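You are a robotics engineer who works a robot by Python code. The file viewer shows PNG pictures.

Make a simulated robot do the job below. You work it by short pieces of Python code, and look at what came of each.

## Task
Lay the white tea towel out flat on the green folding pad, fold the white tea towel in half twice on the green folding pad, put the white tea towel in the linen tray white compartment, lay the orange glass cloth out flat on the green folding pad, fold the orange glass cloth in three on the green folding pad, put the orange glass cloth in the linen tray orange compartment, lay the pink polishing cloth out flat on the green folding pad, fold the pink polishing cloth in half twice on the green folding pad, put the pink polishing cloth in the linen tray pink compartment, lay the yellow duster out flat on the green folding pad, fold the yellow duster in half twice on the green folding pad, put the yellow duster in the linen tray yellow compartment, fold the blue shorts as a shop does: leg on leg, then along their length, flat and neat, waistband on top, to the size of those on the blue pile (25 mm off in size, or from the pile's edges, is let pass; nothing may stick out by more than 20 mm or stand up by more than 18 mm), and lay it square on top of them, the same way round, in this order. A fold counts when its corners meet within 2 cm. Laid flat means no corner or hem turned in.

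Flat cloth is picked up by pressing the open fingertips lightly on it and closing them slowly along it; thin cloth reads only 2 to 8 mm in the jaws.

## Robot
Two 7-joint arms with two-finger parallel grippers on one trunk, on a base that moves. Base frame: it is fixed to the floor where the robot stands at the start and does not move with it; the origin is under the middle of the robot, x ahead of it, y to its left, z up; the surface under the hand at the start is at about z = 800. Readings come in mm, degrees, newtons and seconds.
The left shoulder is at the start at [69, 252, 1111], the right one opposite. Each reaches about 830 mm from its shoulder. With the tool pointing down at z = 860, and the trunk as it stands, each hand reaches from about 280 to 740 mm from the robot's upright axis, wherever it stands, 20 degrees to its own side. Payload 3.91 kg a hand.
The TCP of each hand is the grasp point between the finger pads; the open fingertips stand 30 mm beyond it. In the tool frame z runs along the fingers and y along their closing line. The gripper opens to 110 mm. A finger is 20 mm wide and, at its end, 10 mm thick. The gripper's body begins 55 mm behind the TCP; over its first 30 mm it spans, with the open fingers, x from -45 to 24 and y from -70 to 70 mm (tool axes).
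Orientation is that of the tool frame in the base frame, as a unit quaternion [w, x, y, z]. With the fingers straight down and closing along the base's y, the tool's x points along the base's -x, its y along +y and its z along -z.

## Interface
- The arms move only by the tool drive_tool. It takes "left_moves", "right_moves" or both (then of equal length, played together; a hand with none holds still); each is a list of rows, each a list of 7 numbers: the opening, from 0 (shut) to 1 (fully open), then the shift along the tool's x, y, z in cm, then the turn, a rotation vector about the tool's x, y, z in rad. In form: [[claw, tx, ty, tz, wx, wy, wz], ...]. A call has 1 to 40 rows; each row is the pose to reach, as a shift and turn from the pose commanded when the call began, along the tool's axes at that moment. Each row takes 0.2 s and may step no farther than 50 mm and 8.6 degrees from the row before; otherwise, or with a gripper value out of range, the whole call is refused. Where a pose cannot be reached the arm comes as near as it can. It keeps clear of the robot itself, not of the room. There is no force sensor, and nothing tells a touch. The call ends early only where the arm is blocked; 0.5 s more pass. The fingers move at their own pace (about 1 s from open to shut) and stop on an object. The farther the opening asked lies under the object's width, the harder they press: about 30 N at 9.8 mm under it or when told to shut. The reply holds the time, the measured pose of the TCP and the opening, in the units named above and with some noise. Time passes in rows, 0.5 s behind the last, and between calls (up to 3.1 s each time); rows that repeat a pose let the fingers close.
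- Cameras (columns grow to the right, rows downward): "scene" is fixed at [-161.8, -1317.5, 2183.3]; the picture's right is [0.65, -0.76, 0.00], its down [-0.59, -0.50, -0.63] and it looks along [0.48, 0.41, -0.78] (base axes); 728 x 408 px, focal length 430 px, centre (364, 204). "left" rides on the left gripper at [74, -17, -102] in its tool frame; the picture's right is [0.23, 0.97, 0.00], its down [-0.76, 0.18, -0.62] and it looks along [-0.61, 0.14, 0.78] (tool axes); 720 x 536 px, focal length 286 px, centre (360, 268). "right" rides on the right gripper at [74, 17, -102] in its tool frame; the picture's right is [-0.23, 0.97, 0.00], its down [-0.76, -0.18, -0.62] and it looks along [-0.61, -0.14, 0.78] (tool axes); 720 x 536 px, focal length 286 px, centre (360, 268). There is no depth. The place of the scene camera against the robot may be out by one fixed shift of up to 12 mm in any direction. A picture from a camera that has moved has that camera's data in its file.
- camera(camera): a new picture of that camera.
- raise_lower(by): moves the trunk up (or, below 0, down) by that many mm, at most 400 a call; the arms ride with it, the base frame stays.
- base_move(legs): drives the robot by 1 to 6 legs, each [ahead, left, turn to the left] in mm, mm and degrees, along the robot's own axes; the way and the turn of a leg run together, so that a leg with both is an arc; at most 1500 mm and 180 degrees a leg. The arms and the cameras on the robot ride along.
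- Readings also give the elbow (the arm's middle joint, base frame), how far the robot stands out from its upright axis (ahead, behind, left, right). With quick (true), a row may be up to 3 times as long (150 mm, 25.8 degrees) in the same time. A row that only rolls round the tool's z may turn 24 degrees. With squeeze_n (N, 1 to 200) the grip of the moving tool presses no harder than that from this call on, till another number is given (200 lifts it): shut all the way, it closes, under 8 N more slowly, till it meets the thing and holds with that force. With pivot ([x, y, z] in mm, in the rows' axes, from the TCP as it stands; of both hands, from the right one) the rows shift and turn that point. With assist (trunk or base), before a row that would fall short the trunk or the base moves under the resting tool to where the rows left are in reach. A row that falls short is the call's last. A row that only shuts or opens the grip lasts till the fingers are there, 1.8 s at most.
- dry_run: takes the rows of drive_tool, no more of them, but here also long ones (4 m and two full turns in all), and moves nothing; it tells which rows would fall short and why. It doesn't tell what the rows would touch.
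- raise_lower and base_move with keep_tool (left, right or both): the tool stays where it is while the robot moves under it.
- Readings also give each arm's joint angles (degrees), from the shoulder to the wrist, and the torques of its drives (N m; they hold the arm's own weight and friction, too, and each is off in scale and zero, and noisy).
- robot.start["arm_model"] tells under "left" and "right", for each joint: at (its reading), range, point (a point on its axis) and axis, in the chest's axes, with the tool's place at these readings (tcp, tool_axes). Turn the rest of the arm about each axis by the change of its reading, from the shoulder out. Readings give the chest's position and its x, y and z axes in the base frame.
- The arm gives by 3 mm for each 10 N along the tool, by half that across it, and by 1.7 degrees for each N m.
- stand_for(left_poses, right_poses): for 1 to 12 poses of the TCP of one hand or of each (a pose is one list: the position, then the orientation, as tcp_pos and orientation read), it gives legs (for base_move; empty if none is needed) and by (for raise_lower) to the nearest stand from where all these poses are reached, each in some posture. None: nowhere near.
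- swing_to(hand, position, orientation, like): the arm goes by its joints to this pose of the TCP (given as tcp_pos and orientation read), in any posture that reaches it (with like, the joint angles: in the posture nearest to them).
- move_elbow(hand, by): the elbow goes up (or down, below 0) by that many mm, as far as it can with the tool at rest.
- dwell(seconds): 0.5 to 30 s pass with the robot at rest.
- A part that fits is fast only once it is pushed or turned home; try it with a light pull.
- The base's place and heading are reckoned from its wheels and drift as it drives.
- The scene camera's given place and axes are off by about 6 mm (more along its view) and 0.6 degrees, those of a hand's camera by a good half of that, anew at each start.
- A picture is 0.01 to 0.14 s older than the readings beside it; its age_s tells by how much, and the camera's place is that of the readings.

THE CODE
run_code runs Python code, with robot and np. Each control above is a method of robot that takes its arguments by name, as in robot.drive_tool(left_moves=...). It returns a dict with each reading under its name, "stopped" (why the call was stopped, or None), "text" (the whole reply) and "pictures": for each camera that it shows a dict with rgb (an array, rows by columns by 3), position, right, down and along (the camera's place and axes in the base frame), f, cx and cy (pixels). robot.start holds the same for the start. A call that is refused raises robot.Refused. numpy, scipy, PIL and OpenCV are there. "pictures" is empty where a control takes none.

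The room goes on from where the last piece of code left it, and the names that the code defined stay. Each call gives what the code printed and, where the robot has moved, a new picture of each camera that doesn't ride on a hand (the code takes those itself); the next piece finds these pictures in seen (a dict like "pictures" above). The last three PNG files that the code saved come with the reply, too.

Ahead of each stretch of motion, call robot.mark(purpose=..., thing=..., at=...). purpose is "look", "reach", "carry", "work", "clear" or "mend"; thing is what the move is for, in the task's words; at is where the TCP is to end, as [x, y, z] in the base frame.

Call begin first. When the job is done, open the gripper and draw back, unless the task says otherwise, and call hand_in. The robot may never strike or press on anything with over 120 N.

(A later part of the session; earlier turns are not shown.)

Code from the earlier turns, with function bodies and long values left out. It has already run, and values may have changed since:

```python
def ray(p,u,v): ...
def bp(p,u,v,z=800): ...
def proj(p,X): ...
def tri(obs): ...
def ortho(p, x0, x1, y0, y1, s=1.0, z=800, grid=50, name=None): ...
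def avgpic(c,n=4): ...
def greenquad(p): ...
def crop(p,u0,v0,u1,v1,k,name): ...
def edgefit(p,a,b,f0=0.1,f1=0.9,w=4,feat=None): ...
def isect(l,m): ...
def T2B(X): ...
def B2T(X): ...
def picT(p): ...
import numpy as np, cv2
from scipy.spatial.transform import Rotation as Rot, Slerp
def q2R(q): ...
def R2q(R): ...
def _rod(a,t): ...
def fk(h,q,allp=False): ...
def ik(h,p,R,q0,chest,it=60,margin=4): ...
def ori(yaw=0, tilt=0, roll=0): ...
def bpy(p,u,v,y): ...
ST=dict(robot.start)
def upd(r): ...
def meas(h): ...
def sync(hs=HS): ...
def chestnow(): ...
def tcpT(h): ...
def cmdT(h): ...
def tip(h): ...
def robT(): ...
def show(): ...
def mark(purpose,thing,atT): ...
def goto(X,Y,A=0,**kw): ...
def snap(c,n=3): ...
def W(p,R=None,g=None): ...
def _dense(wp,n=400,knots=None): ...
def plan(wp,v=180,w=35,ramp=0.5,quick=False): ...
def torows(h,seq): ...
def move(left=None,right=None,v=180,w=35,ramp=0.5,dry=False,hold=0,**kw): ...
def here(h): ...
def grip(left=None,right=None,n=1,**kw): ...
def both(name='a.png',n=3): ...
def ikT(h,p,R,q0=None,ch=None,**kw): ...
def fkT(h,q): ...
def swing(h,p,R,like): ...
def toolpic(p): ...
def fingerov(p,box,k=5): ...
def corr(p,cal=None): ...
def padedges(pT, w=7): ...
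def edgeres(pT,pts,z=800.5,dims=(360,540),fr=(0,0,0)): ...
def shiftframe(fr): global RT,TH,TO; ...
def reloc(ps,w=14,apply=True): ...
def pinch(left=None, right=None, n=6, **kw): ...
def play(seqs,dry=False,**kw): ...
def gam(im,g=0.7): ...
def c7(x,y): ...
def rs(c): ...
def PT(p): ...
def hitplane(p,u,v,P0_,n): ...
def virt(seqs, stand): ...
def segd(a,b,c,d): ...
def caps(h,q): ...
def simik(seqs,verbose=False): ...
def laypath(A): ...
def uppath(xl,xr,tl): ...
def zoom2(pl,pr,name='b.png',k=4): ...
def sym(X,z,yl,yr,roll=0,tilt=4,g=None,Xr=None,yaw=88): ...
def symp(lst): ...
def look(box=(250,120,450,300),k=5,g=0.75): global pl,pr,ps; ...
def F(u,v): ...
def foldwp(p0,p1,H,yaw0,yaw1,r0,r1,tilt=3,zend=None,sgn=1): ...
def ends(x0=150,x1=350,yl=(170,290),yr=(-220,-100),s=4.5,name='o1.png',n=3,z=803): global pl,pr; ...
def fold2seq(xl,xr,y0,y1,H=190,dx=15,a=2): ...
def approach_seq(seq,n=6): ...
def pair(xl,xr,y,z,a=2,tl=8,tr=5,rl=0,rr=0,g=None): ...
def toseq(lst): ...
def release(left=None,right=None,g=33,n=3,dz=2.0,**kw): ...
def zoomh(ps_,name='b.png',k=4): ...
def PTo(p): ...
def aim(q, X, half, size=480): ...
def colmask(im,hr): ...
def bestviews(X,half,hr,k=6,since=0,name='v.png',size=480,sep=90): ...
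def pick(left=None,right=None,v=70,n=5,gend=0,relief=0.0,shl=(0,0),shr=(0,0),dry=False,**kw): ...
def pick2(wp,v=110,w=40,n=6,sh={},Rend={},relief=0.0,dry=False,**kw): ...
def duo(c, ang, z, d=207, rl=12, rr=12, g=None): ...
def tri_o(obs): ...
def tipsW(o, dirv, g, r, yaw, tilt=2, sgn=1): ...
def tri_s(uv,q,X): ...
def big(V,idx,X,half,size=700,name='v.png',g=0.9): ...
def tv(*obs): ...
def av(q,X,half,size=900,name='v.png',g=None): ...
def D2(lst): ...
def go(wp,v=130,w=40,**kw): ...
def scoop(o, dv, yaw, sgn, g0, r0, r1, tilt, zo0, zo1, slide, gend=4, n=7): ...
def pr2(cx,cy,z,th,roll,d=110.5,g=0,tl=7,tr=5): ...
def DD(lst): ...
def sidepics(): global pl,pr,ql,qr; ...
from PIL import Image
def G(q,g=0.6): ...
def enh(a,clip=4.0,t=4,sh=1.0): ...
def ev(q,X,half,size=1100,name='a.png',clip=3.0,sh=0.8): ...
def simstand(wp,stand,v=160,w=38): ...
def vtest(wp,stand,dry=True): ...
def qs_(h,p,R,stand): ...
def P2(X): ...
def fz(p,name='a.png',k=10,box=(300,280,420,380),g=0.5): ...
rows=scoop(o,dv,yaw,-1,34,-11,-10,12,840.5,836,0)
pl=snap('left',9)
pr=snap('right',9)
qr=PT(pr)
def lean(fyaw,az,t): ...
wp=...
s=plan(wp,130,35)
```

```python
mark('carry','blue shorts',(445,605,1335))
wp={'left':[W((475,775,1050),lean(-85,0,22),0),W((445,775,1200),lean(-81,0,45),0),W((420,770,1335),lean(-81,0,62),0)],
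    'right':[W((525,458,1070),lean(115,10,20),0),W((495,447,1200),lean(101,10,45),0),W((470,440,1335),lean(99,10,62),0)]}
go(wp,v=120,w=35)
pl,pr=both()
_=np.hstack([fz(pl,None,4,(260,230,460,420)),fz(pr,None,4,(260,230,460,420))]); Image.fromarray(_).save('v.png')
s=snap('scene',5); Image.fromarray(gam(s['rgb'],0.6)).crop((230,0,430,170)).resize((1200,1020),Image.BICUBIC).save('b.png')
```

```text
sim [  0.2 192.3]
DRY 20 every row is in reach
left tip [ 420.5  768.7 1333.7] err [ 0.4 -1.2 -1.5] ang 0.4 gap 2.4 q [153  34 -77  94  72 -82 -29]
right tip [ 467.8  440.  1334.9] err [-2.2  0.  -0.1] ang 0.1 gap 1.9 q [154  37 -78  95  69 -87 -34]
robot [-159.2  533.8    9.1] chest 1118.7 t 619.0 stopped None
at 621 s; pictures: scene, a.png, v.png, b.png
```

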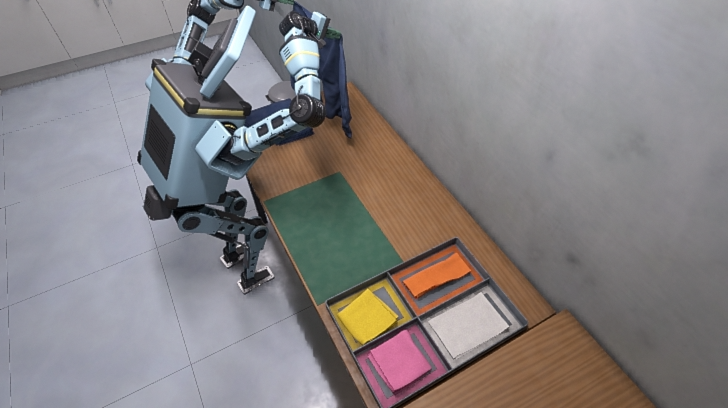

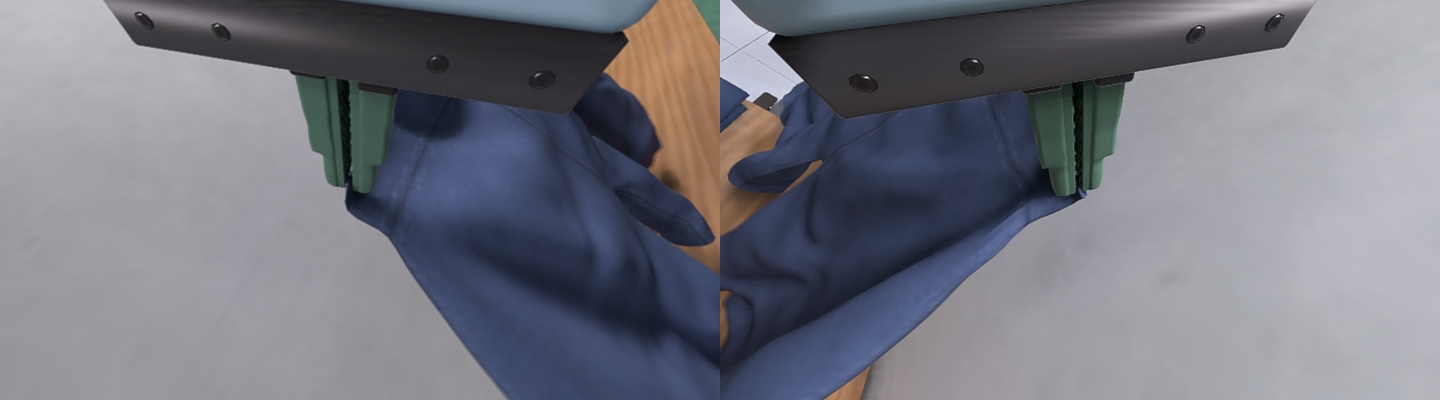

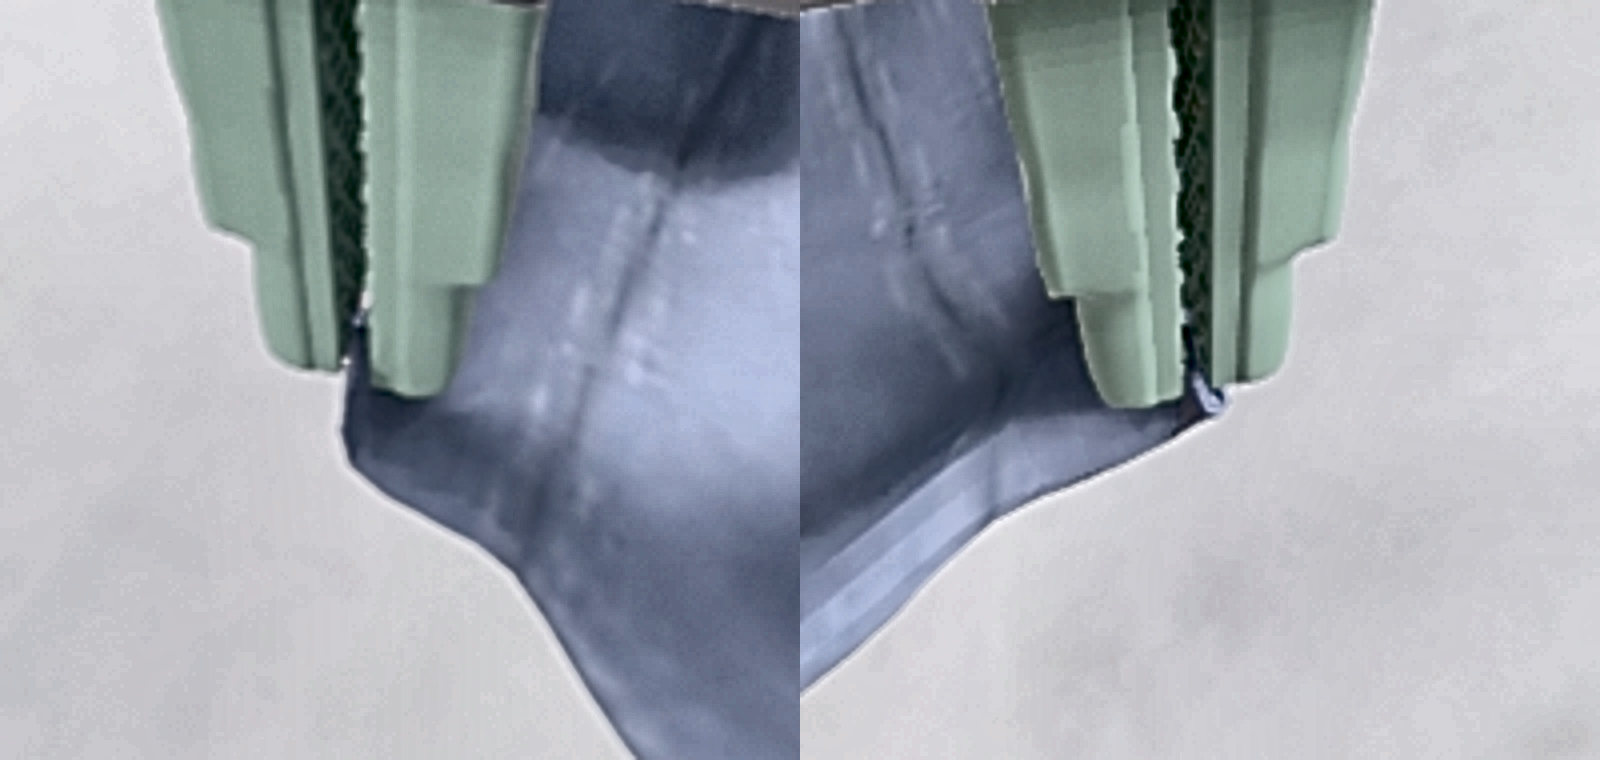

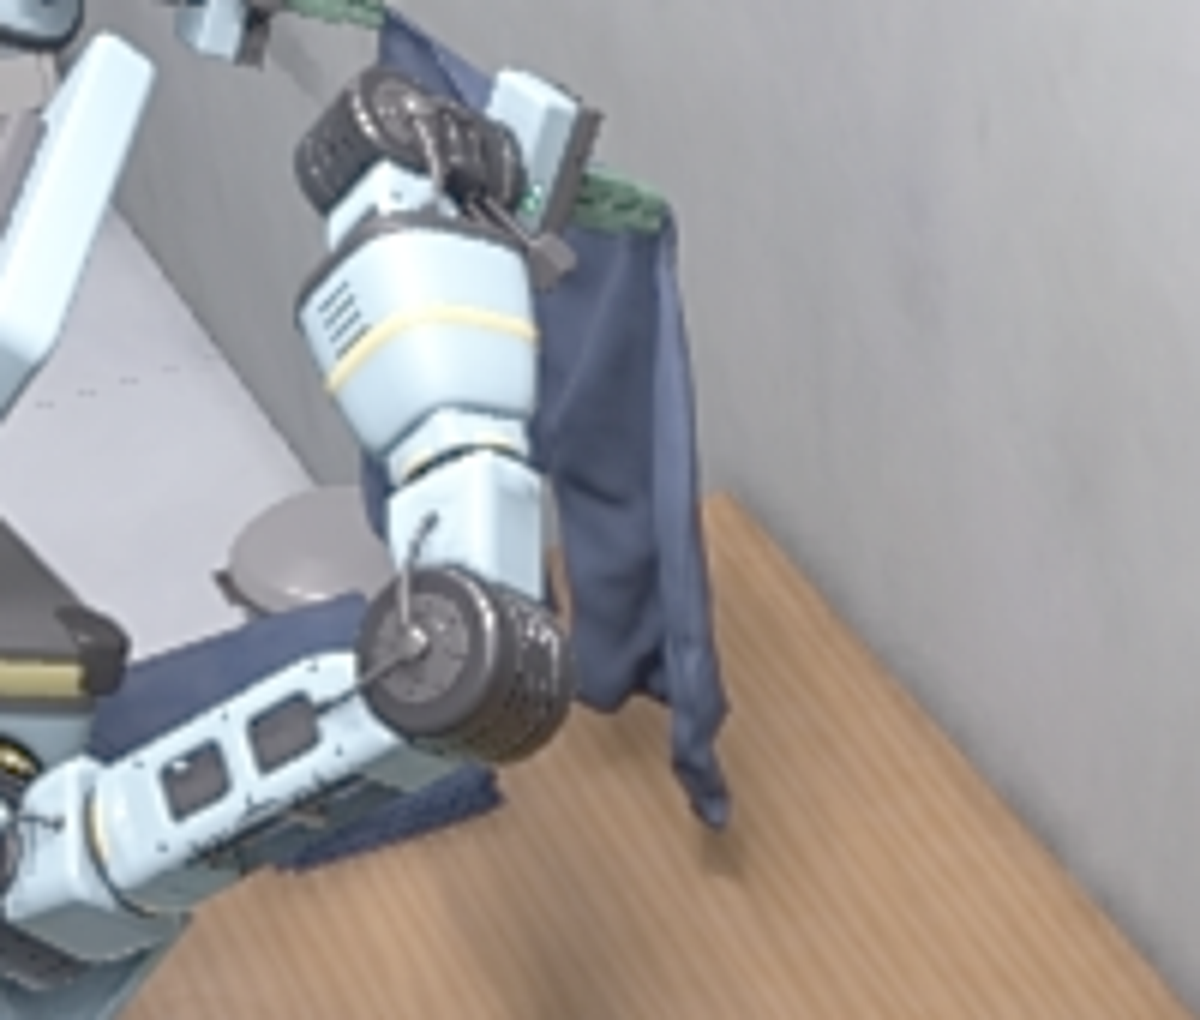

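```python
ql=PT(pl); qr=PT(pr); qs=PT(s)
print(ql['position'],qr['position'])
VLh=ev(ql,(440,600,950),260,1100,'a.png',clip=3,sh=0.6)
VRh=ev(qr,(440,600,950),260,1100,'b.png',clip=3,sh=0.6)
VSh=ev(qs,(450,560,1000),330,1100,'v.png',clip=3,sh=0.6)
```

```text
[ 287.89970718  839.50382267 1368.30927736] [ 358.02593941  346.23873431 1383.1626016 ]
at 621 s; pictures: a.png, b.png, v.png
```

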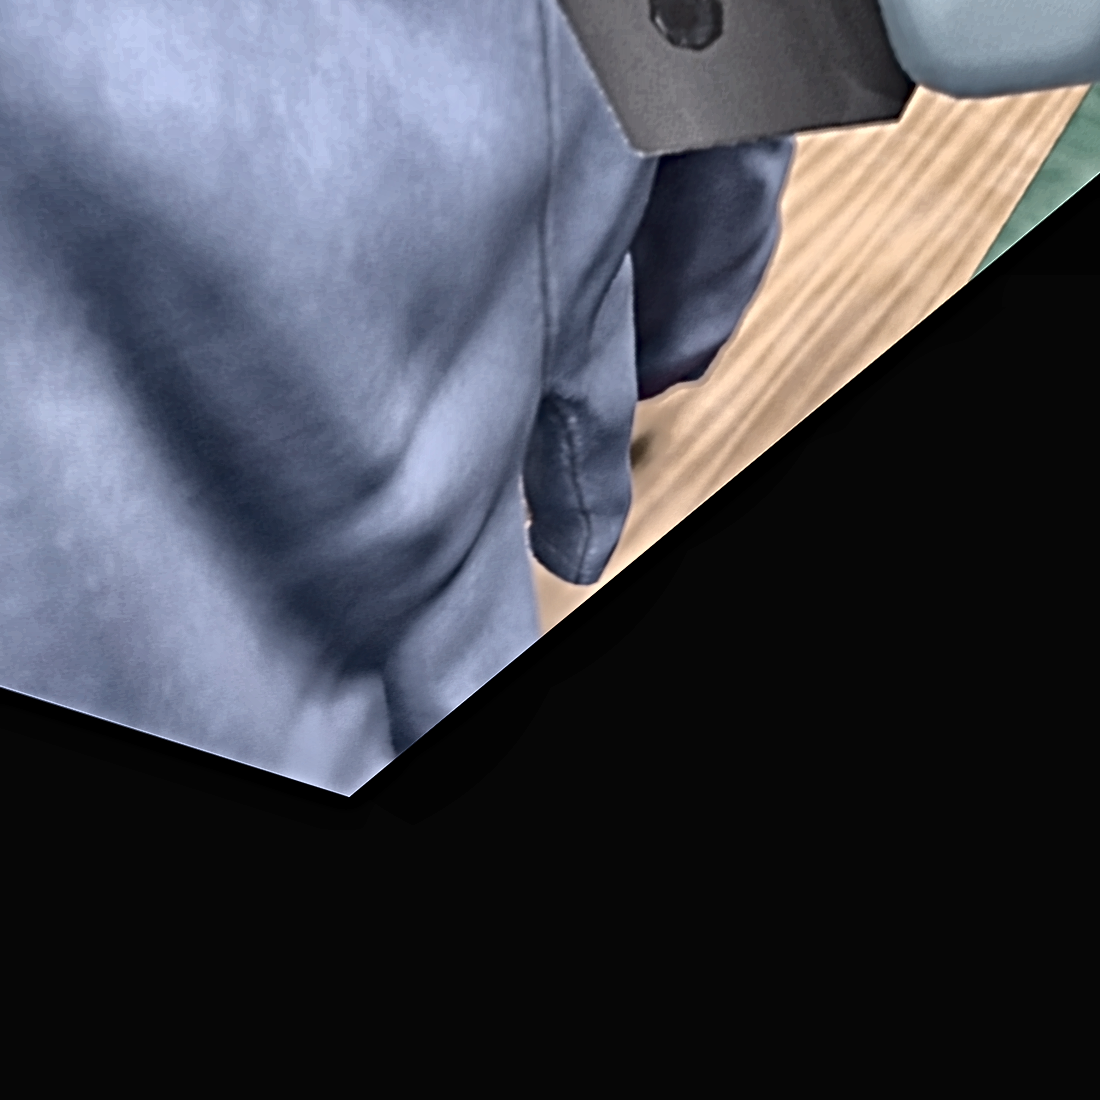

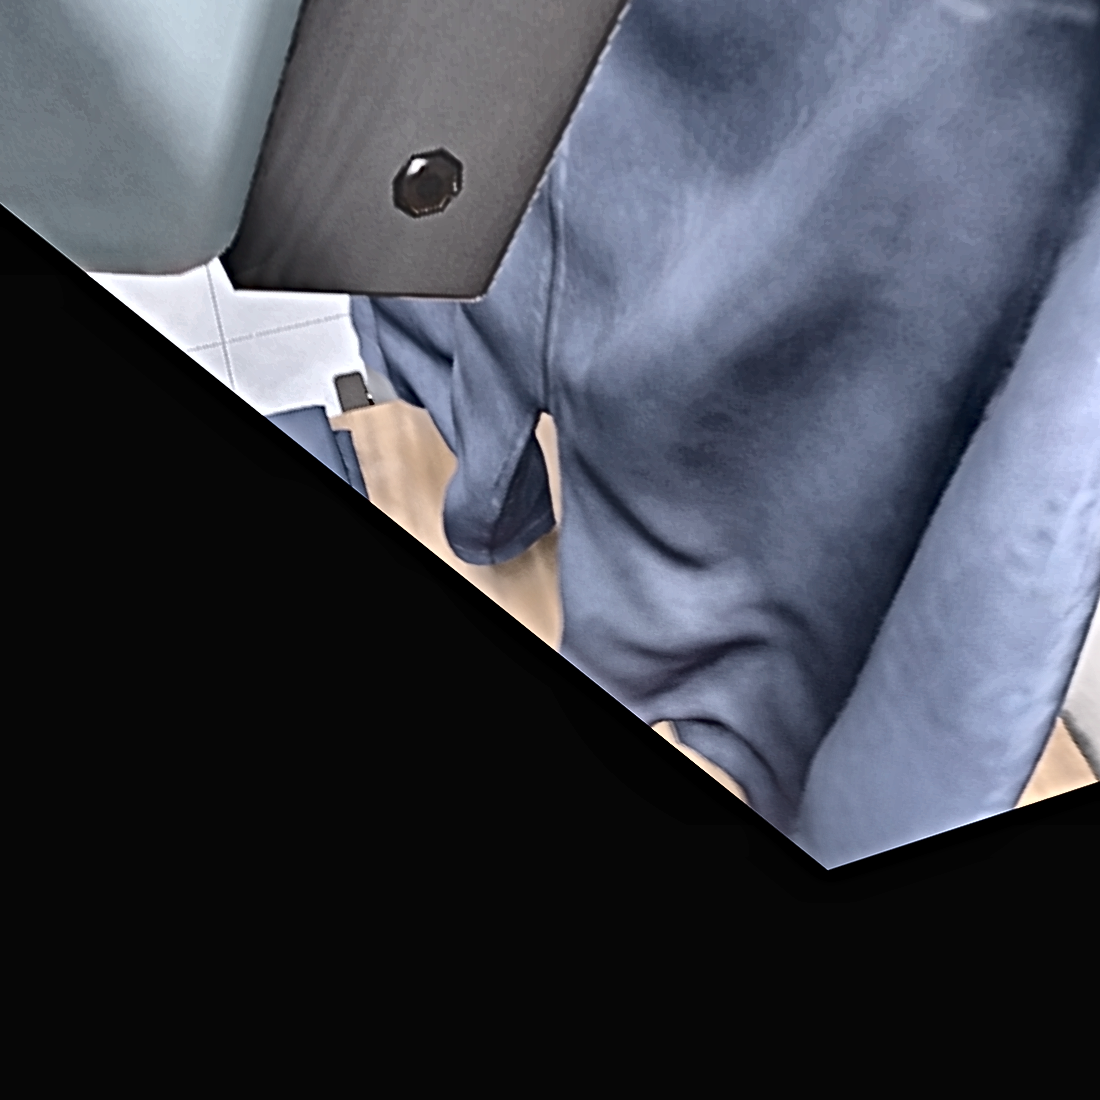

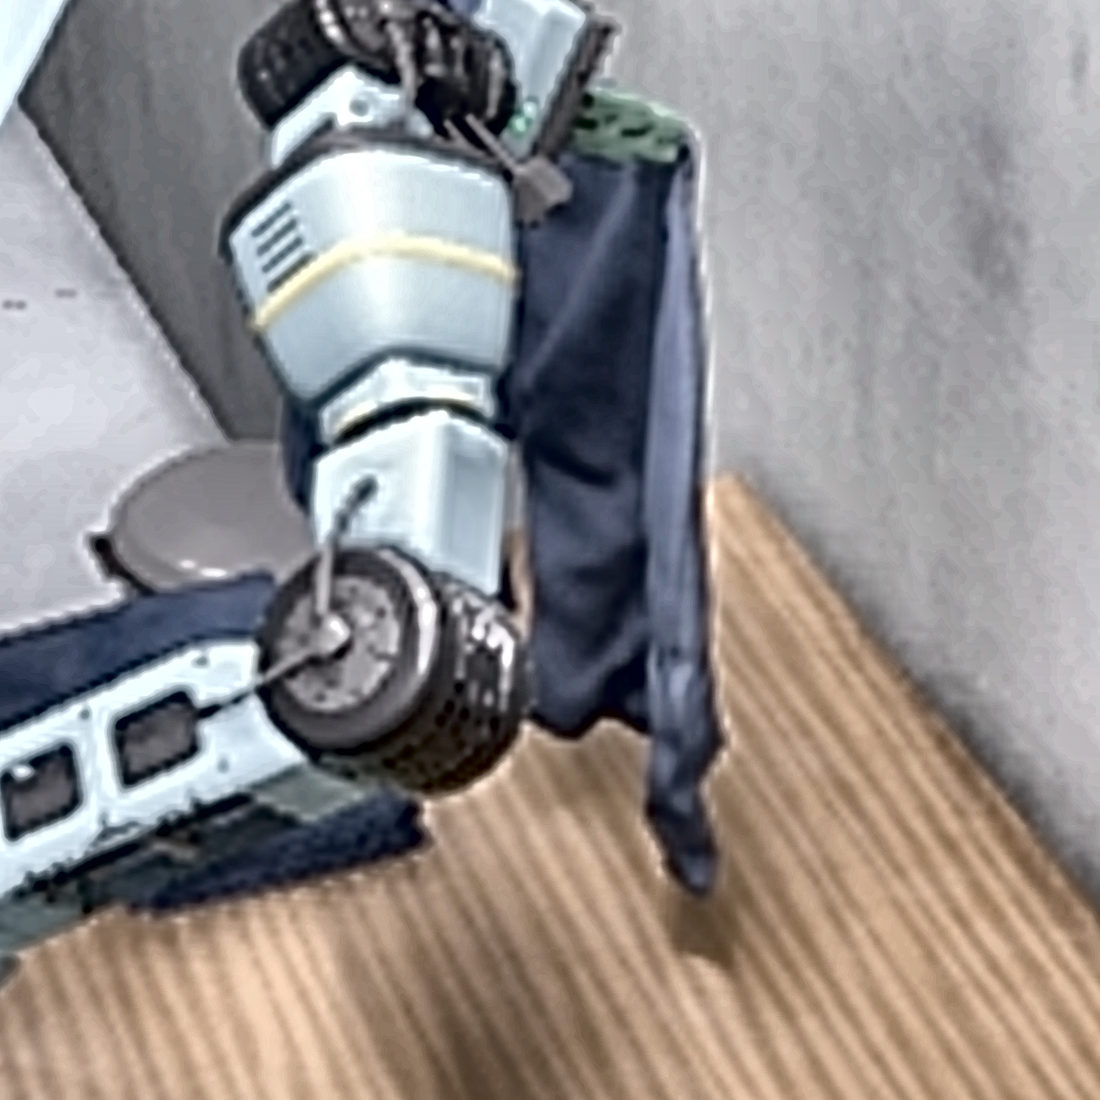

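```python
print('wing tip',bp(VSh,700,890,820),bp(VSh,700,890,840))
def pairpose(Y,z,t,azl=60,azr=60,xl=115,xr=455,tr=None):
    return W((xl,Y,z),lean(0,azl,t),0), W((xr,Y,z),lean(180,azr,t if tr is None else tr),0)
def chk(a,b,st):
    s=virt({'left':[a],'right':[b]},st)
    ql_,el=ikT('left',s['left'][0][0],s['left'][0][1]); qr_,er=ikT('right',s['right'][0][0],s['right'][0][1])
    return ql_,el,qr_,er
for hd in (30,40):
  for z,t in ((1335,62),(1140,42),(960,25),(806,10)):
    out=[]
    for Y in range(60,521,60):
        a,b=pairpose(Y,z,t,azl=45,azr=60)
        ql_,el,qr_,er=chk(a,b,(-235,0,hd))
        out.append('%d:%s%s'%(Y,'L' if el<1 else '-','R' if er<1 else '-')+'(%d,%d|%d,%d)'%(ql_[1],ql_[3],qr_[1],qr_[3]))
    print(hd,z,' '.join(out))
```

```text
wing tip [493.21280051 429.10617193 820.        ] [483.31938413 409.2352664  840.        ]
30 1335 60:-R(-9,90|52,80) 120:-R(0,97|44,76) 180:-R(7,101|35,70) 240:-R(14,105|26,61) 300:-R(21,106|15,47) 360:LR(27,106|-5,11) 420:L-(34,106|-15,6) 480:L-(41,104|-19,6)
30 1140 60:LR(-16,96|57,93) 120:LR(-6,105|48,88) 180:LR(3,112|39,80) 240:LR(13,117|28,71) 300:LR(22,120|17,57) 360:LR(32,121|2,35) 420:L-(40,120|-6,22) 480:L-(48,117|20,86)
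30 960 60:LR(-15,105|53,92) 120:LR(-5,113|44,85) 180:LR(5,119|34,76) 240:LR(15,123|23,64) 300:LR(26,124|10,47) 360:L-(35,124|-13,6) 420:L-(44,121|-10,18) 480:L-(50,117|9,67)
30 806 60:LR(-10,101|43,78) 120:LR(0,108|33,69) 180:LR(9,112|22,56) 240:LR(19,114|8,36) 300:L-(28,115|-11,14) 360:L-(35,113|-4,28) 420:L-(42,109|0,44) 480:L-(47,103|-19,6)
40 1335 60:-R(-18,84|65,88) 120:-R(-10,90|58,86) 180:-R(-3,93|50,81) 240:-R(3,96|42,74) 300:LR(10,98|32,64) 360:LR(17,100|21,50) 420:LR(24,99|3,21) 480:L-(29,97|-7,15)
40 1140 60:-R(-19,95|73,101) 120:LR(-14,99|64,98) 180:LR(-5,106|55,92) 240:LR(3,110|46,84) 300:LR(12,113|35,73) 360:LR(21,113|24,59) 420:LR(28,111|9,37) 480:L-(34,108|-6,16)
40 960 60:-R(-19,106|71,102) 120:LR(-13,106|62,97) 180:LR(-4,111|52,89) 240:LR(5,114|42,80) 300:LR(14,115|31,67) 360:LR(22,114|18,49) 420:L-(29,111|-7,6) 480:L-(35,106|-9,7)
40 806 60:LR(-19,93|61,90) 120:LR(-10,99|51,83) 180:LR(-1,103|41,73) 240:LR(7,105|30,60) 300:LR(15,105|16,40) 360:L-(21,102|-15,6) 420:L-(27,98|-19,6) 480:L-(31,92|-19,6)
at 621 s; pictures: none, as the robot has not moved
```

```python
XL,XR=118,456
def pp(Y,z,tl,tr,azl=60,azr=65):
    return W((XL,Y,z),lean(0,azl,tl),0), W((XR,Y,z),lean(180,azr,tr),0)
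def v2(lst,st):
    s=virt({'left':[a for a,b in lst],'right':[b for a,b in lst]},st)
    return [(a,b) for a,b in zip(s['left'],s['right'])]
def drytest(lst,v=400,w=42,verbose=False):
    wp={'left':[W(*a) for a,b in lst],'right':[W(*b) for a,b in lst]}
    s=plan(wp,v,w)
    print(len(s['left']),'rows; sim',np.round(simik(s,verbose=verbose),1))
    play(s,dry=True)
S1=(-205,160,30); S2=(-250,-70,30)
st1=[pp(500,1358,58,64),pp(470,1300,52,58),pp(380,1215,38,48),pp(255,1110,22,35)]
st2=[pp(255,1110,22,35),pp(150,1000,15,28),pp(60,890,10,20),pp(-10,812,8,12)]
drytest(v2(st1,S1),v=220,verbose=True)
```

```text
0 [0, 0] 246 [154.  35. -77.  94.  72. -83. -28.] [154.  36. -78.  94.  69. -86. -35.]
1 [0, 0] 229 [155.  35. -77.  96.  71. -86. -23.] [154.  33. -78.  90.  69. -83. -38.]
2 [0, 0] 207 [158.  34. -77.  99.  71. -91. -16.] [152.  28. -78.  83.  68. -79. -44.]
3 [0, 0] 191 [160.  33. -77. 101.  72. -97.  -7.] [151.  23. -78.  74.  69. -73. -53.]
4 [0, 0] 186 [ 163.   31.  -77.  102.   73. -105.    2.] [150.  18. -77.  65.  72. -68. -65.]
5 [1, 0] 192 [ 166.   28.  -77.  102.   75. -111.   11.] [149.  14. -76.  56.  76. -64. -79.]
6 [26, 0] 208 [ 166.   28.  -77.  104.   76. -111.   19.] [148.  10. -73.  48.  81. -62. -93.]
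7 [49, 0] 211 [ 166.   27.  -77.  104.   78. -111.   27.] [ 147.    8.  -70.   41.   86.  -62. -108.]
8 [56, 0] 211 [ 166.   26.  -78.  105.   83. -111.   34.] [ 145.   10.  -70.   43.   88.  -64. -112.]
9 [46, 0] 217 [ 166.   24.  -81.  107.   88. -111.   42.] [ 142.   16.  -71.   54.   87.  -66. -107.]
10 [36, 0] 219 [ 166.   20.  -82.  107.   95. -111.   49.] [ 140.   22.  -72.   63.   88.  -68. -105.]
11 [25, 0] 220 [ 166.   15.  -82.  106.  101. -111.   56.] [ 138.   28.  -72.   70.   88.  -70. -104.]
12 [10, 0] 219 [ 166.    9.  -83.  104.  107. -111.   61.] [ 137.   33.  -73.   77.   90.  -72. -103.]
13 [0, 0] 216 [ 165.    4.  -83.  102.  110. -110.   66.] [ 135.   38.  -73.   82.   91.  -74. -103.]
14 [0, 0] 191 [ 163.    1.  -83.  101.  112. -107.   70.] [ 134.   43.  -74.   86.   92.  -76. -104.]
15 [0, 0] 166 [ 161.   -3.  -83.  100.  113. -104.   74.] [ 132.   47.  -75.   90.   93.  -78. -105.]
16 [0, 0] 151 [ 159.   -6.  -83.  100.  114. -102.   75.] [ 131.   50.  -75.   92.   94.  -79. -106.]
17 [0, 0] 146 [ 159.   -7.  -83.   99.  114. -101.   76.] [ 131.   51.  -75.   93.   94.  -79. -106.]
18 rows; sim [ 56.  145.8]
DRY 18 left hand would fall short: row 8, 9, 10, 11, 12, 13, 14, 15, 16, 17, 18 (row 8: joint 1, 6 at its end (1 is at the shoulder); short by 16.0 mm and 8.0 degrees; the last pose is in reach with the trunk moved by 100.0 mm; with assist the robot looks for a place from which the rows are in reach)
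at 623 s; pictures: scene
```

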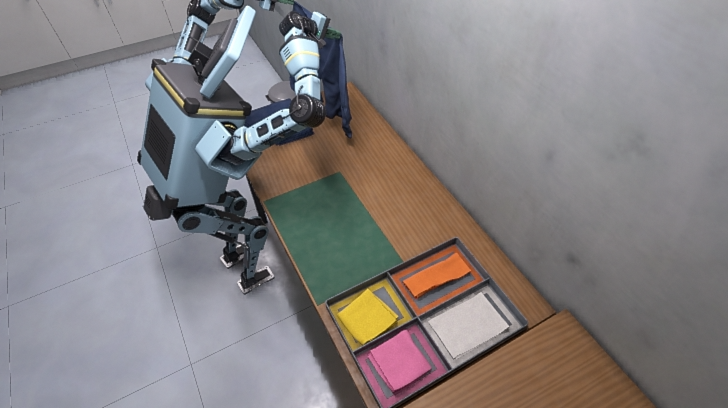

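```python
st1=[pp(500,1358,68,64,28),pp(470,1300,60,58,28),pp(380,1215,48,48,25),pp(255,1110,33,35,20)]
st2=[pp(255,1110,33,35,20),pp(150,1000,20,28,25),pp(60,890,12,20,45),pp(-10,812,8,12,80)]
drytest(v2(st1,S1),v=220,verbose=True)
drytest(v2(st2,S2),v=220,verbose=True)
```

```text
0 [0, 0] 247 [154.  35. -76.  94.  72. -82. -28.] [154.  36. -78.  94.  69. -86. -35.]
1 [0, 0] 234 [154.  36. -76.  97.  72. -84. -23.] [154.  33. -78.  89.  68. -83. -38.]
2 [0, 0] 218 [155.  37. -74. 101.  73. -86. -15.] [152.  28. -78.  82.  68. -78. -44.]
3 [0, 0] 210 [157.  38. -73. 105.  73. -89.  -5.] [151.  22. -78.  73.  69. -73. -54.]
4 [0, 0] 208 [158.  39. -71. 109.  74. -93.   6.] [150.  17. -77.  64.  72. -68. -65.]
5 [0, 0] 215 [160.  39. -70. 112.  74. -96.  18.] [149.  14. -76.  56.  76. -64. -78.]
6 [0, 0] 228 [161.  38. -69. 114.  75. -99.  29.] [148.  11. -73.  49.  80. -62. -92.]
7 [0, 0] 242 [ 162.   37.  -68.  116.   75. -102.   39.] [ 147.    8.  -71.   42.   85.  -62. -106.]
8 [0, 0] 243 [ 162.   35.  -67.  116.   78. -105.   48.] [ 146.    8.  -69.   40.   88.  -64. -113.]
9 [0, 0] 252 [ 160.   33.  -68.  120.   81. -106.   54.] [ 143.   15.  -71.   53.   87.  -65. -108.]
10 [0, 0] 254 [ 159.   29.  -68.  122.   84. -107.   60.] [ 140.   21.  -72.   62.   88.  -67. -105.]
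11 [0, 0] 255 [ 158.   25.  -69.  122.   87. -107.   67.] [ 139.   27.  -72.   70.   88.  -70. -104.]
12 [0, 0] 257 [ 157.   19.  -69.  123.   90. -106.   73.] [ 137.   33.  -73.   76.   89.  -72. -103.]
13 [0, 0] 233 [ 155.   14.  -71.  122.   92. -105.   79.] [ 135.   38.  -73.   82.   91.  -74. -103.]
14 [0, 0] 204 [ 154.    9.  -72.  121.   93. -103.   84.] [ 134.   43.  -74.   86.   92.  -76. -104.]
15 [0, 0] 174 [ 152.    4.  -73.  119.   94. -102.   87.] [ 132.   47.  -75.   90.   93.  -78. -105.]
16 [0, 0] 155 [ 151.    0.  -74.  118.   94. -100.   89.] [ 131.   50.  -75.   92.   94.  -79. -106.]
17 [0, 0] 149 [ 151.   -1.  -74.  117.   94. -100.   90.] [ 131.   51.  -75.   93.   94.  -79. -106.]
18 rows; sim [  0.3 148.8]
DRY 18 left hand would fall short: row 11, 12, 13, 14, 15, 16, 17, 18 (row 11: the arm would meet the robot's body; short by 33.0 mm and 4.0 degrees; the last pose is in reach with the trunk moved by 100.0 mm; with assist the robot looks for a place from which the rows are in reach)
0 [0, 0] 248 [153.  35. -77.  94.  72. -83. -28.] [154.  36. -78.  94.  69. -86. -35.]
1 [0, 0] 235 [153.  35. -77.  96.  72. -84. -23.] [152.  34. -79.  91.  69. -83. -37.]
2 [0, 0] 220 [152.  36. -77.  99.  73. -87. -16.] [150.  30. -79.  86.  70. -80. -43.]
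3 [0, 0] 209 [152.  36. -77. 103.  75. -90.  -7.] [147.  27. -80.  79.  71. -76. -51.]
4 [0, 0] 207 [150.  37. -77. 106.  76. -92.   3.] [144.  23. -81.  72.  74. -72. -61.]
5 [0, 0] 212 [149.  37. -76. 110.  78. -94.  13.] [141.  19. -81.  64.  78. -70. -73.]
6 [0, 0] 223 [147.  36. -76. 113.  80. -96.  24.] [139.  15. -80.  55.  81. -69. -85.]
7 [0, 0] 231 [145.  36. -76. 115.  82. -96.  34.] [137.  11. -79.  47.  85. -70. -98.]
8 [0, 0] 223 [143.  36. -76. 118.  84. -96.  44.] [ 135.    8.  -79.   39.   88.  -71. -110.]
9 [0, 0] 207 [140.  35. -77. 120.  85. -95.  54.] [ 133.    4.  -78.   30.   91.  -73. -122.]
10 [0, 0] 210 [138.  32. -78. 122.  86. -95.  60.] [ 131.    8.  -79.   37.   90.  -73. -121.]
11 [0, 0] 221 [136.  27. -81. 122.  86. -95.  64.] [ 128.   15.  -80.   49.   89.  -73. -116.]
12 [0, 0] 225 [135.  22. -83. 120.  86. -95.  68.] [ 126.   22.  -81.   58.   89.  -73. -114.]
13 [0, 0] 225 [132.  17. -85. 118.  86. -94.  71.] [ 123.   28.  -82.   65.   88.  -73. -112.]
14 [0, 0] 216 [130.  12. -88. 116.  85. -94.  74.] [ 121.   31.  -83.   69.   88.  -72. -112.]
15 [0, 0] 206 [127.   6. -90. 113.  84. -93.  77.] [ 119.   35.  -84.   72.   87.  -72. -113.]
16 [0, 0] 192 [124.   1. -93. 109.  83. -92.  78.] [ 116.   38.  -86.   74.   87.  -71. -114.]
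17 [0, 0] 172 [121.  -4. -96. 104.  82. -91.  78.] [ 114.   40.  -87.   75.   86.  -71. -115.]
18 [0, 0] 154 [117.  -9. -98.  98.  82. -90.  78.] [ 112.   42.  -88.   76.   86.  -71. -117.]
19 [0, 0] 145 [115. -12. -99.  94.  82. -89.  77.] [ 111.   43.  -89.   75.   86.  -71. -118.]
20 [0, 0] 142 [ 115.  -13. -100.   93.   82.  -89.   77.] [ 110.   43.  -89.   75.   86.  -71. -118.]
21 rows; sim [  0.3 142.2]
DRY 21 every row is in reach
at 623 s; pictures: scene
```

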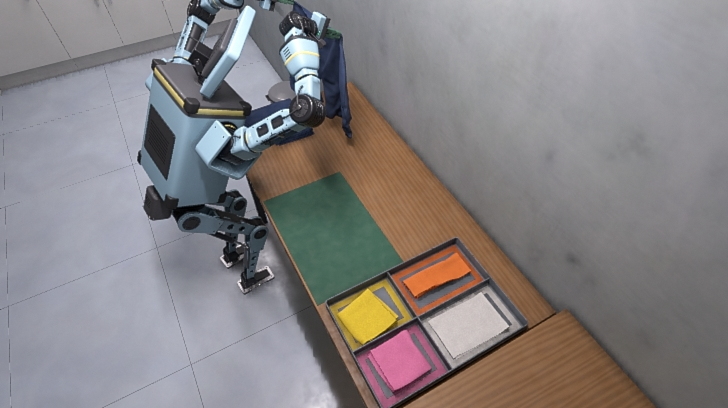

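```python
for S,az,tl in (((-250,110,40),35,(66,58,45,28)),((-270,140,35),30,(66,58,45,28)),((-250,110,40),50,(66,56,42,25)),((-230,90,45),45,(66,56,42,25))):
    st1=[pp(500,1358,tl[0],66,az,58),pp(470,1300,tl[1],60,az,58),pp(380,1215,tl[2],50,az,60),pp(265,1110,tl[3],35,az,65)]
    print(S,az); drytest(v2(st1,S),v=220)
```

```text
(-250, 110, 40) 35
17 rows; sim [  0.3 165.8]
DRY 17 left hand would fall short: row 9, 10, 11, 12, 13, 14, 15, 16, 17 (row 9: the arm would meet the robot's body; short by 21.0 mm and 2.0 degrees; another posture of the arm reaches the last pose; with assist the robot looks for a place from which the rows are in reach)
(-270, 140, 35) 30
18 rows; sim [  0.2 161.7]
DRY 18 left hand would fall short: row 10, 11, 12, 13, 14, 15, 16, 17, 18 (row 10: the arm would meet the robot's body; short by 16.0 mm and 2.0 degrees; another posture of the arm reaches the last pose; with assist the robot looks for a place from which the rows are in reach)
(-250, 110, 40) 50
17 rows; sim [  0.2 162.8]
DRY 17 left hand would fall short: row 7, 8, 9, 10, 11, 12, 13, 14, 15, 16, 17 (row 7: the arm would meet the robot's body; short by 15.0 mm and 6.0 degrees; the last pose is in reach with the trunk moved by 50.0 mm; with assist the robot looks for a place from which the rows are in reach)
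(-230, 90, 45) 45
16 rows; sim [  0.2 161.7]
DRY 16 left hand would fall short: row 7, 8, 9, 10, 11, 12, 13, 14, 15, 16 (row 7: the arm would meet the robot's body; short by 23.0 mm and 6.0 degrees; the last pose is in reach with the trunk moved by 50.0 mm; with assist the robot looks for a place from which the rows are in reach)
at 623 s; pictures: scene
```

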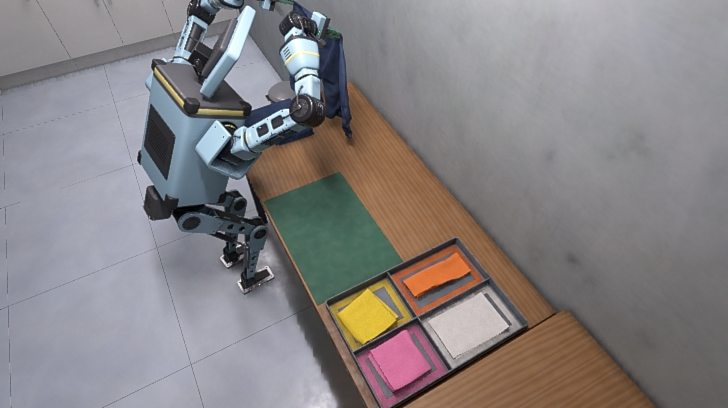

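```python
pr_old,pl_old=pr,pl
pl=snap('left',9); pr=snap('right',9)
bx=(320,290,400,360)
Image.fromarray(np.vstack([np.hstack([fz(pl_old,None,9,bx),fz(pr_old,None,9,bx)]),np.hstack([fz(pl,None,9,bx),fz(pr,None,9,bx)])])).save('v.png')
show()
```

```text
left tip [ 420.5  768.7 1333.7] err [ 0.4 -1.2 -1.5] ang 0.4 gap 2.4 q [153  34 -77  94  72 -82 -29]
right tip [ 467.8  440.  1334.9] err [-2.2  0.  -0.1] ang 0.1 gap 1.9 q [154  37 -78  95  69 -87 -34]
robot [-159.2  533.8    9.1] chest 1118.7 t 619.0 stopped None
at 623 s; pictures: v.png
```

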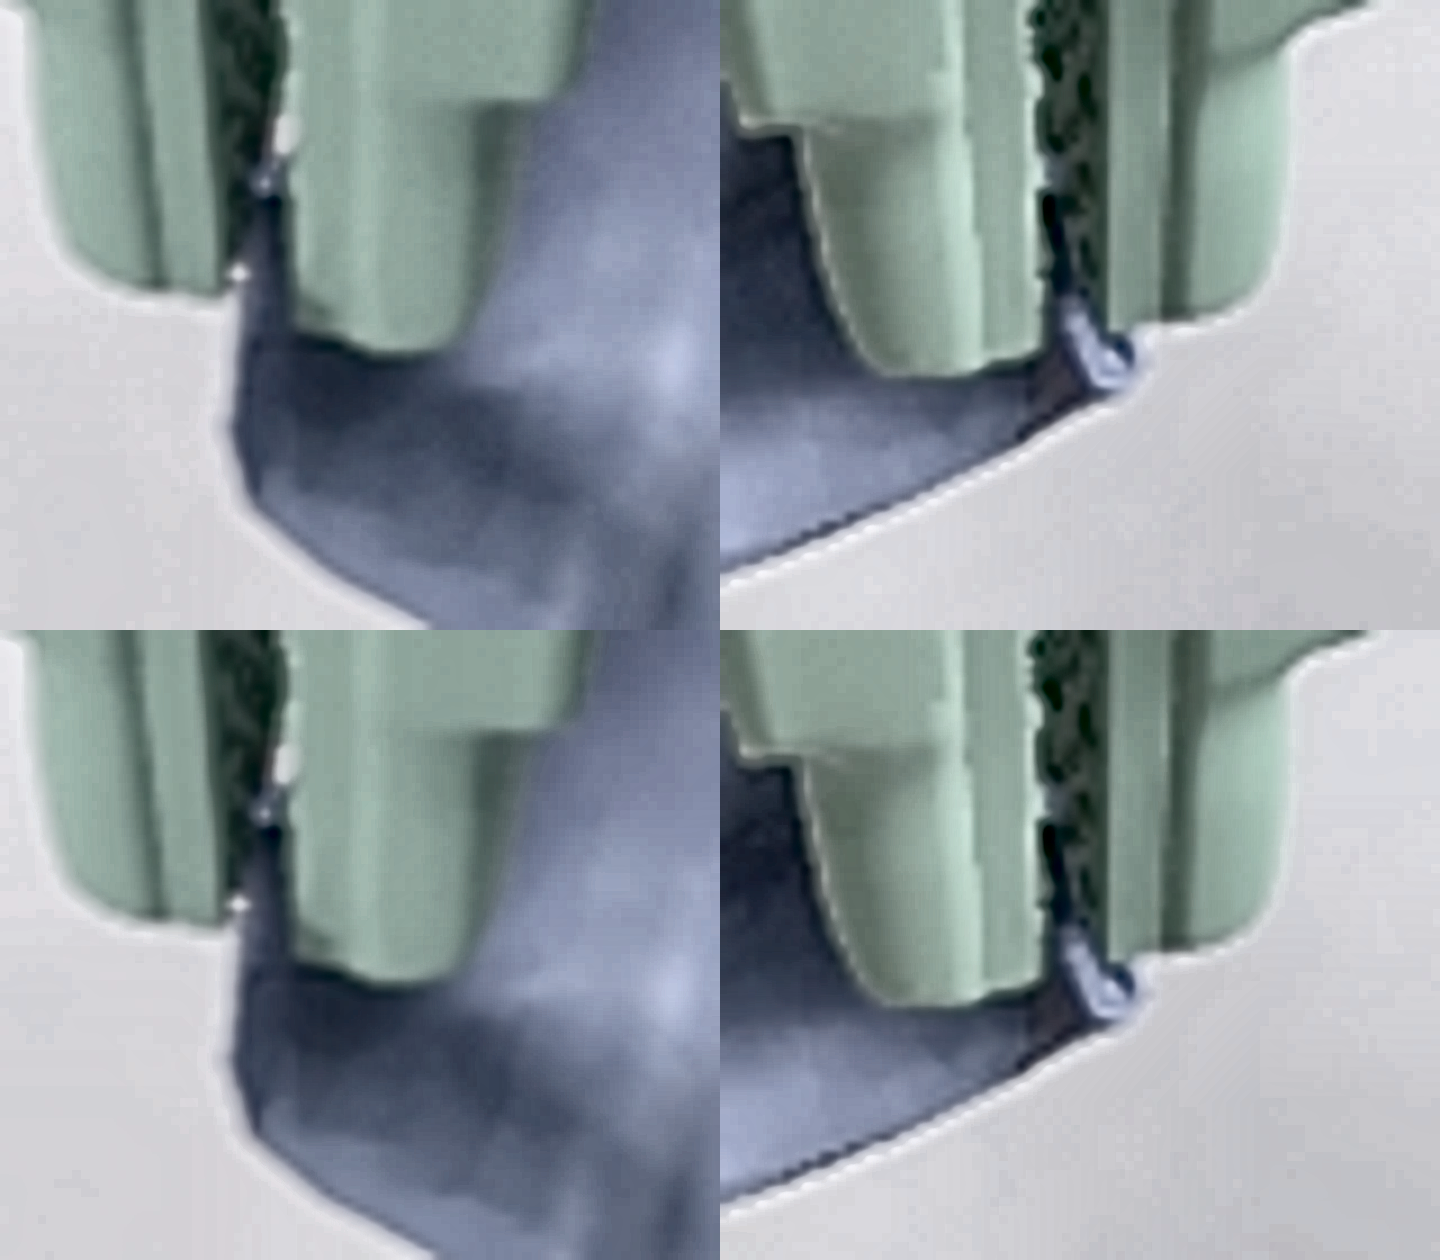

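```python
mark('carry','blue shorts',(445,605,1335))
r=robot.raise_lower(by=140,keep_tool='both'); upd(r); print(r['stopped']); sync(['left','right']); show()
print(ST['chest position'],ST['chest axes'],ST['robot x, y, heading'],B2T(np.array(ST['chest position'])))
for S,az,tl in (((-205,150,33),35,(55,48,35,20)),((-220,130,38),40,(55,48,35,20))):
    st1=[pp(500,1358,tl[0],62,az,62),pp(470,1300,tl[1],55,az,62),pp(380,1215,tl[2],45,az,62),pp(255,1110,tl[3],32,az,65)]
    print(S,az); drytest(v2(st1,S),v=220,verbose=True)
```

```text
None
left tip [ 420.4  768.4 1333. ] err [0. 0. 0.] ang 0.0 gap 2.4 q [124  38 -93 101  59 -65 -17]
right tip [ 467.6  439.8 1333.8] err [0. 0. 0.] ang 0.0 gap 1.9 q [124  41 -92 103  57 -71 -22]
robot [-159.2  533.8    9.1] chest 1260.1 t 625.8 stopped None
[383.1, 37.5, 1260.1] [[0.963, -0.2316, -0.1376], [0.2339, 0.9723, 0.0], [0.1338, -0.0322, 0.9905]] [395.7, 36.5, -13.3] [-171.18789822  529.93027227 1260.1       ]
(-205, 150, 33) 35
0 [0, 0] 246 [124.  38. -93. 102.  59. -66. -16.] [124.  40. -93. 101.  57. -70. -23.]
1 [0, 0] 233 [125.  39. -92. 104.  60. -68. -12.] [123.  37. -93.  97.  57. -68. -27.]
2 [0, 0] 217 [126.  40. -90. 108.  61. -72.  -4.] [122.  31. -93.  88.  59. -63. -34.]
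3 [0, 0] 207 [127.  40. -89. 112.  62. -78.   5.] [121.  26. -93.  78.  62. -57. -45.]
4 [0, 0] 209 [128.  40. -87. 115.  64. -83.  15.] [120.  21. -92.  69.  67. -51. -59.]
5 [0, 0] 218 [129.  39. -85. 117.  66. -87.  25.] [119.  18. -91.  61.  74. -48. -74.]
6 [0, 0] 225 [130.  37. -84. 118.  68. -92.  35.] [117.  15. -89.  54.  81. -46. -89.]
7 [0, 0] 227 [130.  35. -82. 118.  70. -95.  45.] [ 116.   14.  -86.   48.   87.  -46. -105.]
8 [0, 0] 227 [129.  33. -82. 119.  73. -97.  51.] [ 115.   15.  -86.   49.   90.  -49. -110.]
9 [0, 0] 230 [127.  30. -84. 120.  74. -97.  55.] [ 113.   19.  -87.   56.   89.  -50. -107.]
10 [0, 0] 232 [124.  26. -84. 121.  76. -98.  59.] [ 112.   24.  -89.   63.   88.  -52. -105.]
11 [0, 0] 232 [122.  22. -85. 120.  79. -98.  64.] [ 111.   30.  -90.   69.   88.  -53. -105.]
12 [0, 0] 232 [120.  17. -85. 118.  80. -98.  68.] [ 110.   34.  -91.   74.   89.  -55. -105.]
13 [0, 0] 232 [118.  12. -86. 117.  82. -97.  71.] [ 109.   38.  -92.   78.   90.  -56. -106.]
14 [0, 0] 220 [115.   7. -87. 114.  83. -96.  74.] [ 108.   43.  -93.   81.   91.  -57. -107.]
15 [0, 0] 203 [113.   2. -88. 111.  83. -95.  76.] [ 106.   46.  -94.   83.   92.  -59. -109.]
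16 [0, 0] 192 [111.  -1. -89. 109.  83. -94.  77.] [ 105.   48.  -94.   84.   92.  -59. -111.]
17 [0, 0] 188 [111.  -2. -89. 108.  84. -94.  77.] [ 105.   49.  -94.   85.   93.  -60. -111.]
18 rows; sim [1.000e-01 1.882e+02]
DRY 18 every row is in reach
(-220, 130, 38) 40
0 [0, 0] 246 [124.  38. -93. 102.  59. -66. -16.] [124.  40. -93. 101.  57. -70. -23.]
1 [0, 0] 234 [125.  38. -92. 103.  60. -68. -12.] [123.  37. -93.  95.  58. -67. -29.]
2 [0, 0] 220 [126.  37. -90. 105.  60. -73.  -3.] [122.  32. -93.  85.  60. -61. -39.]
3 [0, 0] 214 [127.  36. -89. 108.  62. -78.   7.] [121.  27. -93.  74.  65. -54. -53.]
4 [0, 0] 218 [128.  34. -87. 109.  63. -84.  17.] [119.  23. -92.  63.  72. -49. -69.]
5 [0, 0] 226 [128.  32. -86. 110.  65. -88.  27.] [118.  19. -90.  54.  79. -47. -86.]
6 [0, 0] 223 [129.  29. -84. 110.  67. -92.  37.] [ 116.   17.  -87.   48.   86.  -46. -102.]
7 [0, 0] 219 [128.  26. -84. 110.  70. -95.  43.] [ 115.   18.  -86.   46.   89.  -49. -110.]
8 [0, 0] 225 [125.  25. -85. 112.  71. -95.  47.] [ 114.   22.  -88.   54.   88.  -50. -107.]
9 [0, 0] 227 [123.  21. -85. 112.  73. -96.  51.] [ 113.   28.  -89.   61.   88.  -52. -105.]
10 [0, 0] 228 [121.  17. -85. 112.  76. -97.  55.] [ 112.   33.  -91.   68.   88.  -53. -104.]
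11 [0, 0] 228 [119.  12. -86. 111.  78. -97.  59.] [ 111.   38.  -92.   73.   88.  -55. -104.]
12 [0, 0] 229 [117.   8. -86. 109.  79. -97.  62.] [ 109.   42.  -93.   77.   89.  -56. -105.]
13 [0, 0] 223 [114.   3. -87. 107.  81. -96.  65.] [ 108.   46.  -93.   80.   90.  -58. -107.]
14 [0, 0] 206 [112.  -1. -88. 105.  82. -95.  67.] [ 107.   50.  -94.   83.   91.  -59. -108.]
15 [0, 0] 194 [110.  -4. -89. 103.  82. -95.  68.] [ 106.   52.  -95.   84.   92.  -59. -110.]
16 [0, 0] 190 [109.  -5. -89. 102.  82. -94.  69.] [ 106.   53.  -95.   84.   92.  -60. -110.]
17 rows; sim [1.0e-01 1.9e+02]
DRY 17 every row is in reach
at 627 s; pictures: scene
```

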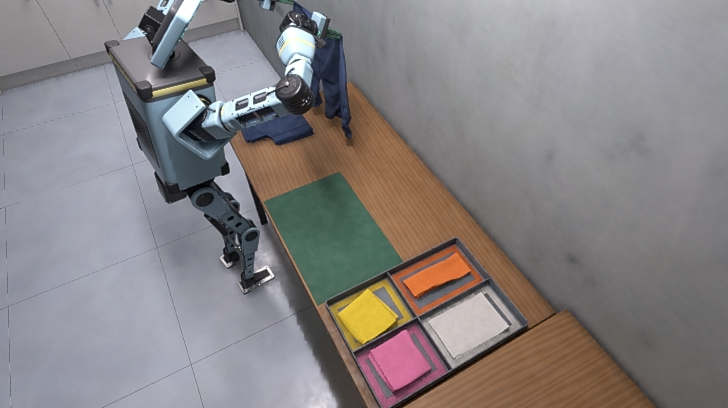

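```python
S1=(-205,150,35)
st1=[pp(505,1358,55,62,35,66),pp(470,1300,48,55,35,66),pp(380,1215,35,45,35,66),pp(245,1105,20,32,35,65)]
drytest(v2(st1,S1),v=220)
for S2 in ((-195,-85,35),(-180,-70,35)):
    st2=[pp(245,1105,20,32,35,65),pp(145,1000,16,30,45,60),pp(55,890,14,26,60,55),pp(-20,812,14,22,80,55)]
    print(S2); drytest(v2(st2,S2),v=220,verbose=False)
    print([np.round(x) for x in chk(*st2[0],S2)],[np.round(x) for x in chk(*st2[-1],S2)])
```

```text
18 rows; sim [  0.3 175.3]
DRY 18 every row is in reach
(-195, -85, 35)
20 rows; sim [  0.2 175.4]
DRY 20 every row is in reach
[array([108.,  31., -91., 114.,  79., -88.,  49.]), np.float64(0.0), array([ 103.,   10.,  -95.,   39.,   97.,  -59., -116.]), np.float64(0.0)] [array([  71.,  -16., -107.,   78.,   58.,  -88.,   67.]), np.float64(0.0), array([  88.,   41., -120.,   73.,   85.,  -32., -107.]), np.float64(0.0)]
(-180, -70, 35)
20 rows; sim [  0.2 181.4]
DRY 20 every row is in reach
[array([108.,  31., -91., 118.,  80., -89.,  53.]), np.float64(0.0), array([ 104.,   16.,  -97.,   52.,   95.,  -58., -109.]), np.float64(0.0)] [array([  70.,  -16., -108.,   80.,   58.,  -89.,   70.]), np.float64(0.0), array([  89.,   44., -121.,   79.,   80.,  -31., -101.]), np.float64(0.0)]
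at 627 s; pictures: scene
```

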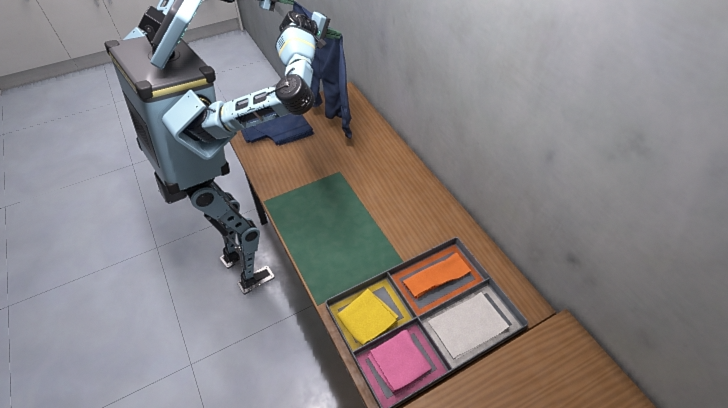

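```python
mark('carry','blue shorts',(287,505,1358))
a,b=v2(st1[:1],S1)[0]
print(np.round(a[0]),np.round(b[0]))
go({'left':[W(*a)],'right':[W(*b)]},v=100,w=25)
goto(*S1)
show()
pl,pr=both()
s=snap('scene',5); Image.fromarray(gam(s['rgb'],0.6)).crop((200,0,440,220)).resize((1200,1100),Image.BICUBIC).save('b.png')
print(reloc([pl,pr],apply=False))
```

```text
[ 286.  712. 1358.] [ 590.  565. 1358.]
sim [  0.3 224.5]
DRY 13 every row is in reach
left tip [ 285.6  711.5 1359. ] err [-0.8 -0.9  0.9] ang 0.3 gap 2.8 q [128  33 -81 117  70 -95  47]
right tip [ 592.7  565.8 1359.3] err [2.1 1.1 1.2] ang 0.3 gap 1.9 q [ 114   15  -82   46   92  -48 -113]
robot [-159.2  533.8    9.1] chest 1262.0 t 630.3 stopped None
left tip [ 122.3  490.5 1360.1] err [0. 0. 0.] ang 0.0 gap 2.8 q [128  33 -81 116  70 -95  46]
right tip [ 461.8  487.2 1361.4] err [0. 0. 0.] ang 0.0 gap 1.9 q [ 114   15  -82   46   92  -48 -113]
robot [-201.2  142.4   33.8] chest 1261.1 t 634.3 stopped None
reloc [0. 0. 0.] [[0, 0, 0, 0], [0, 0, 0, 0]] res 0.00
None
at 635 s; pictures: scene, a.png, b.png
```

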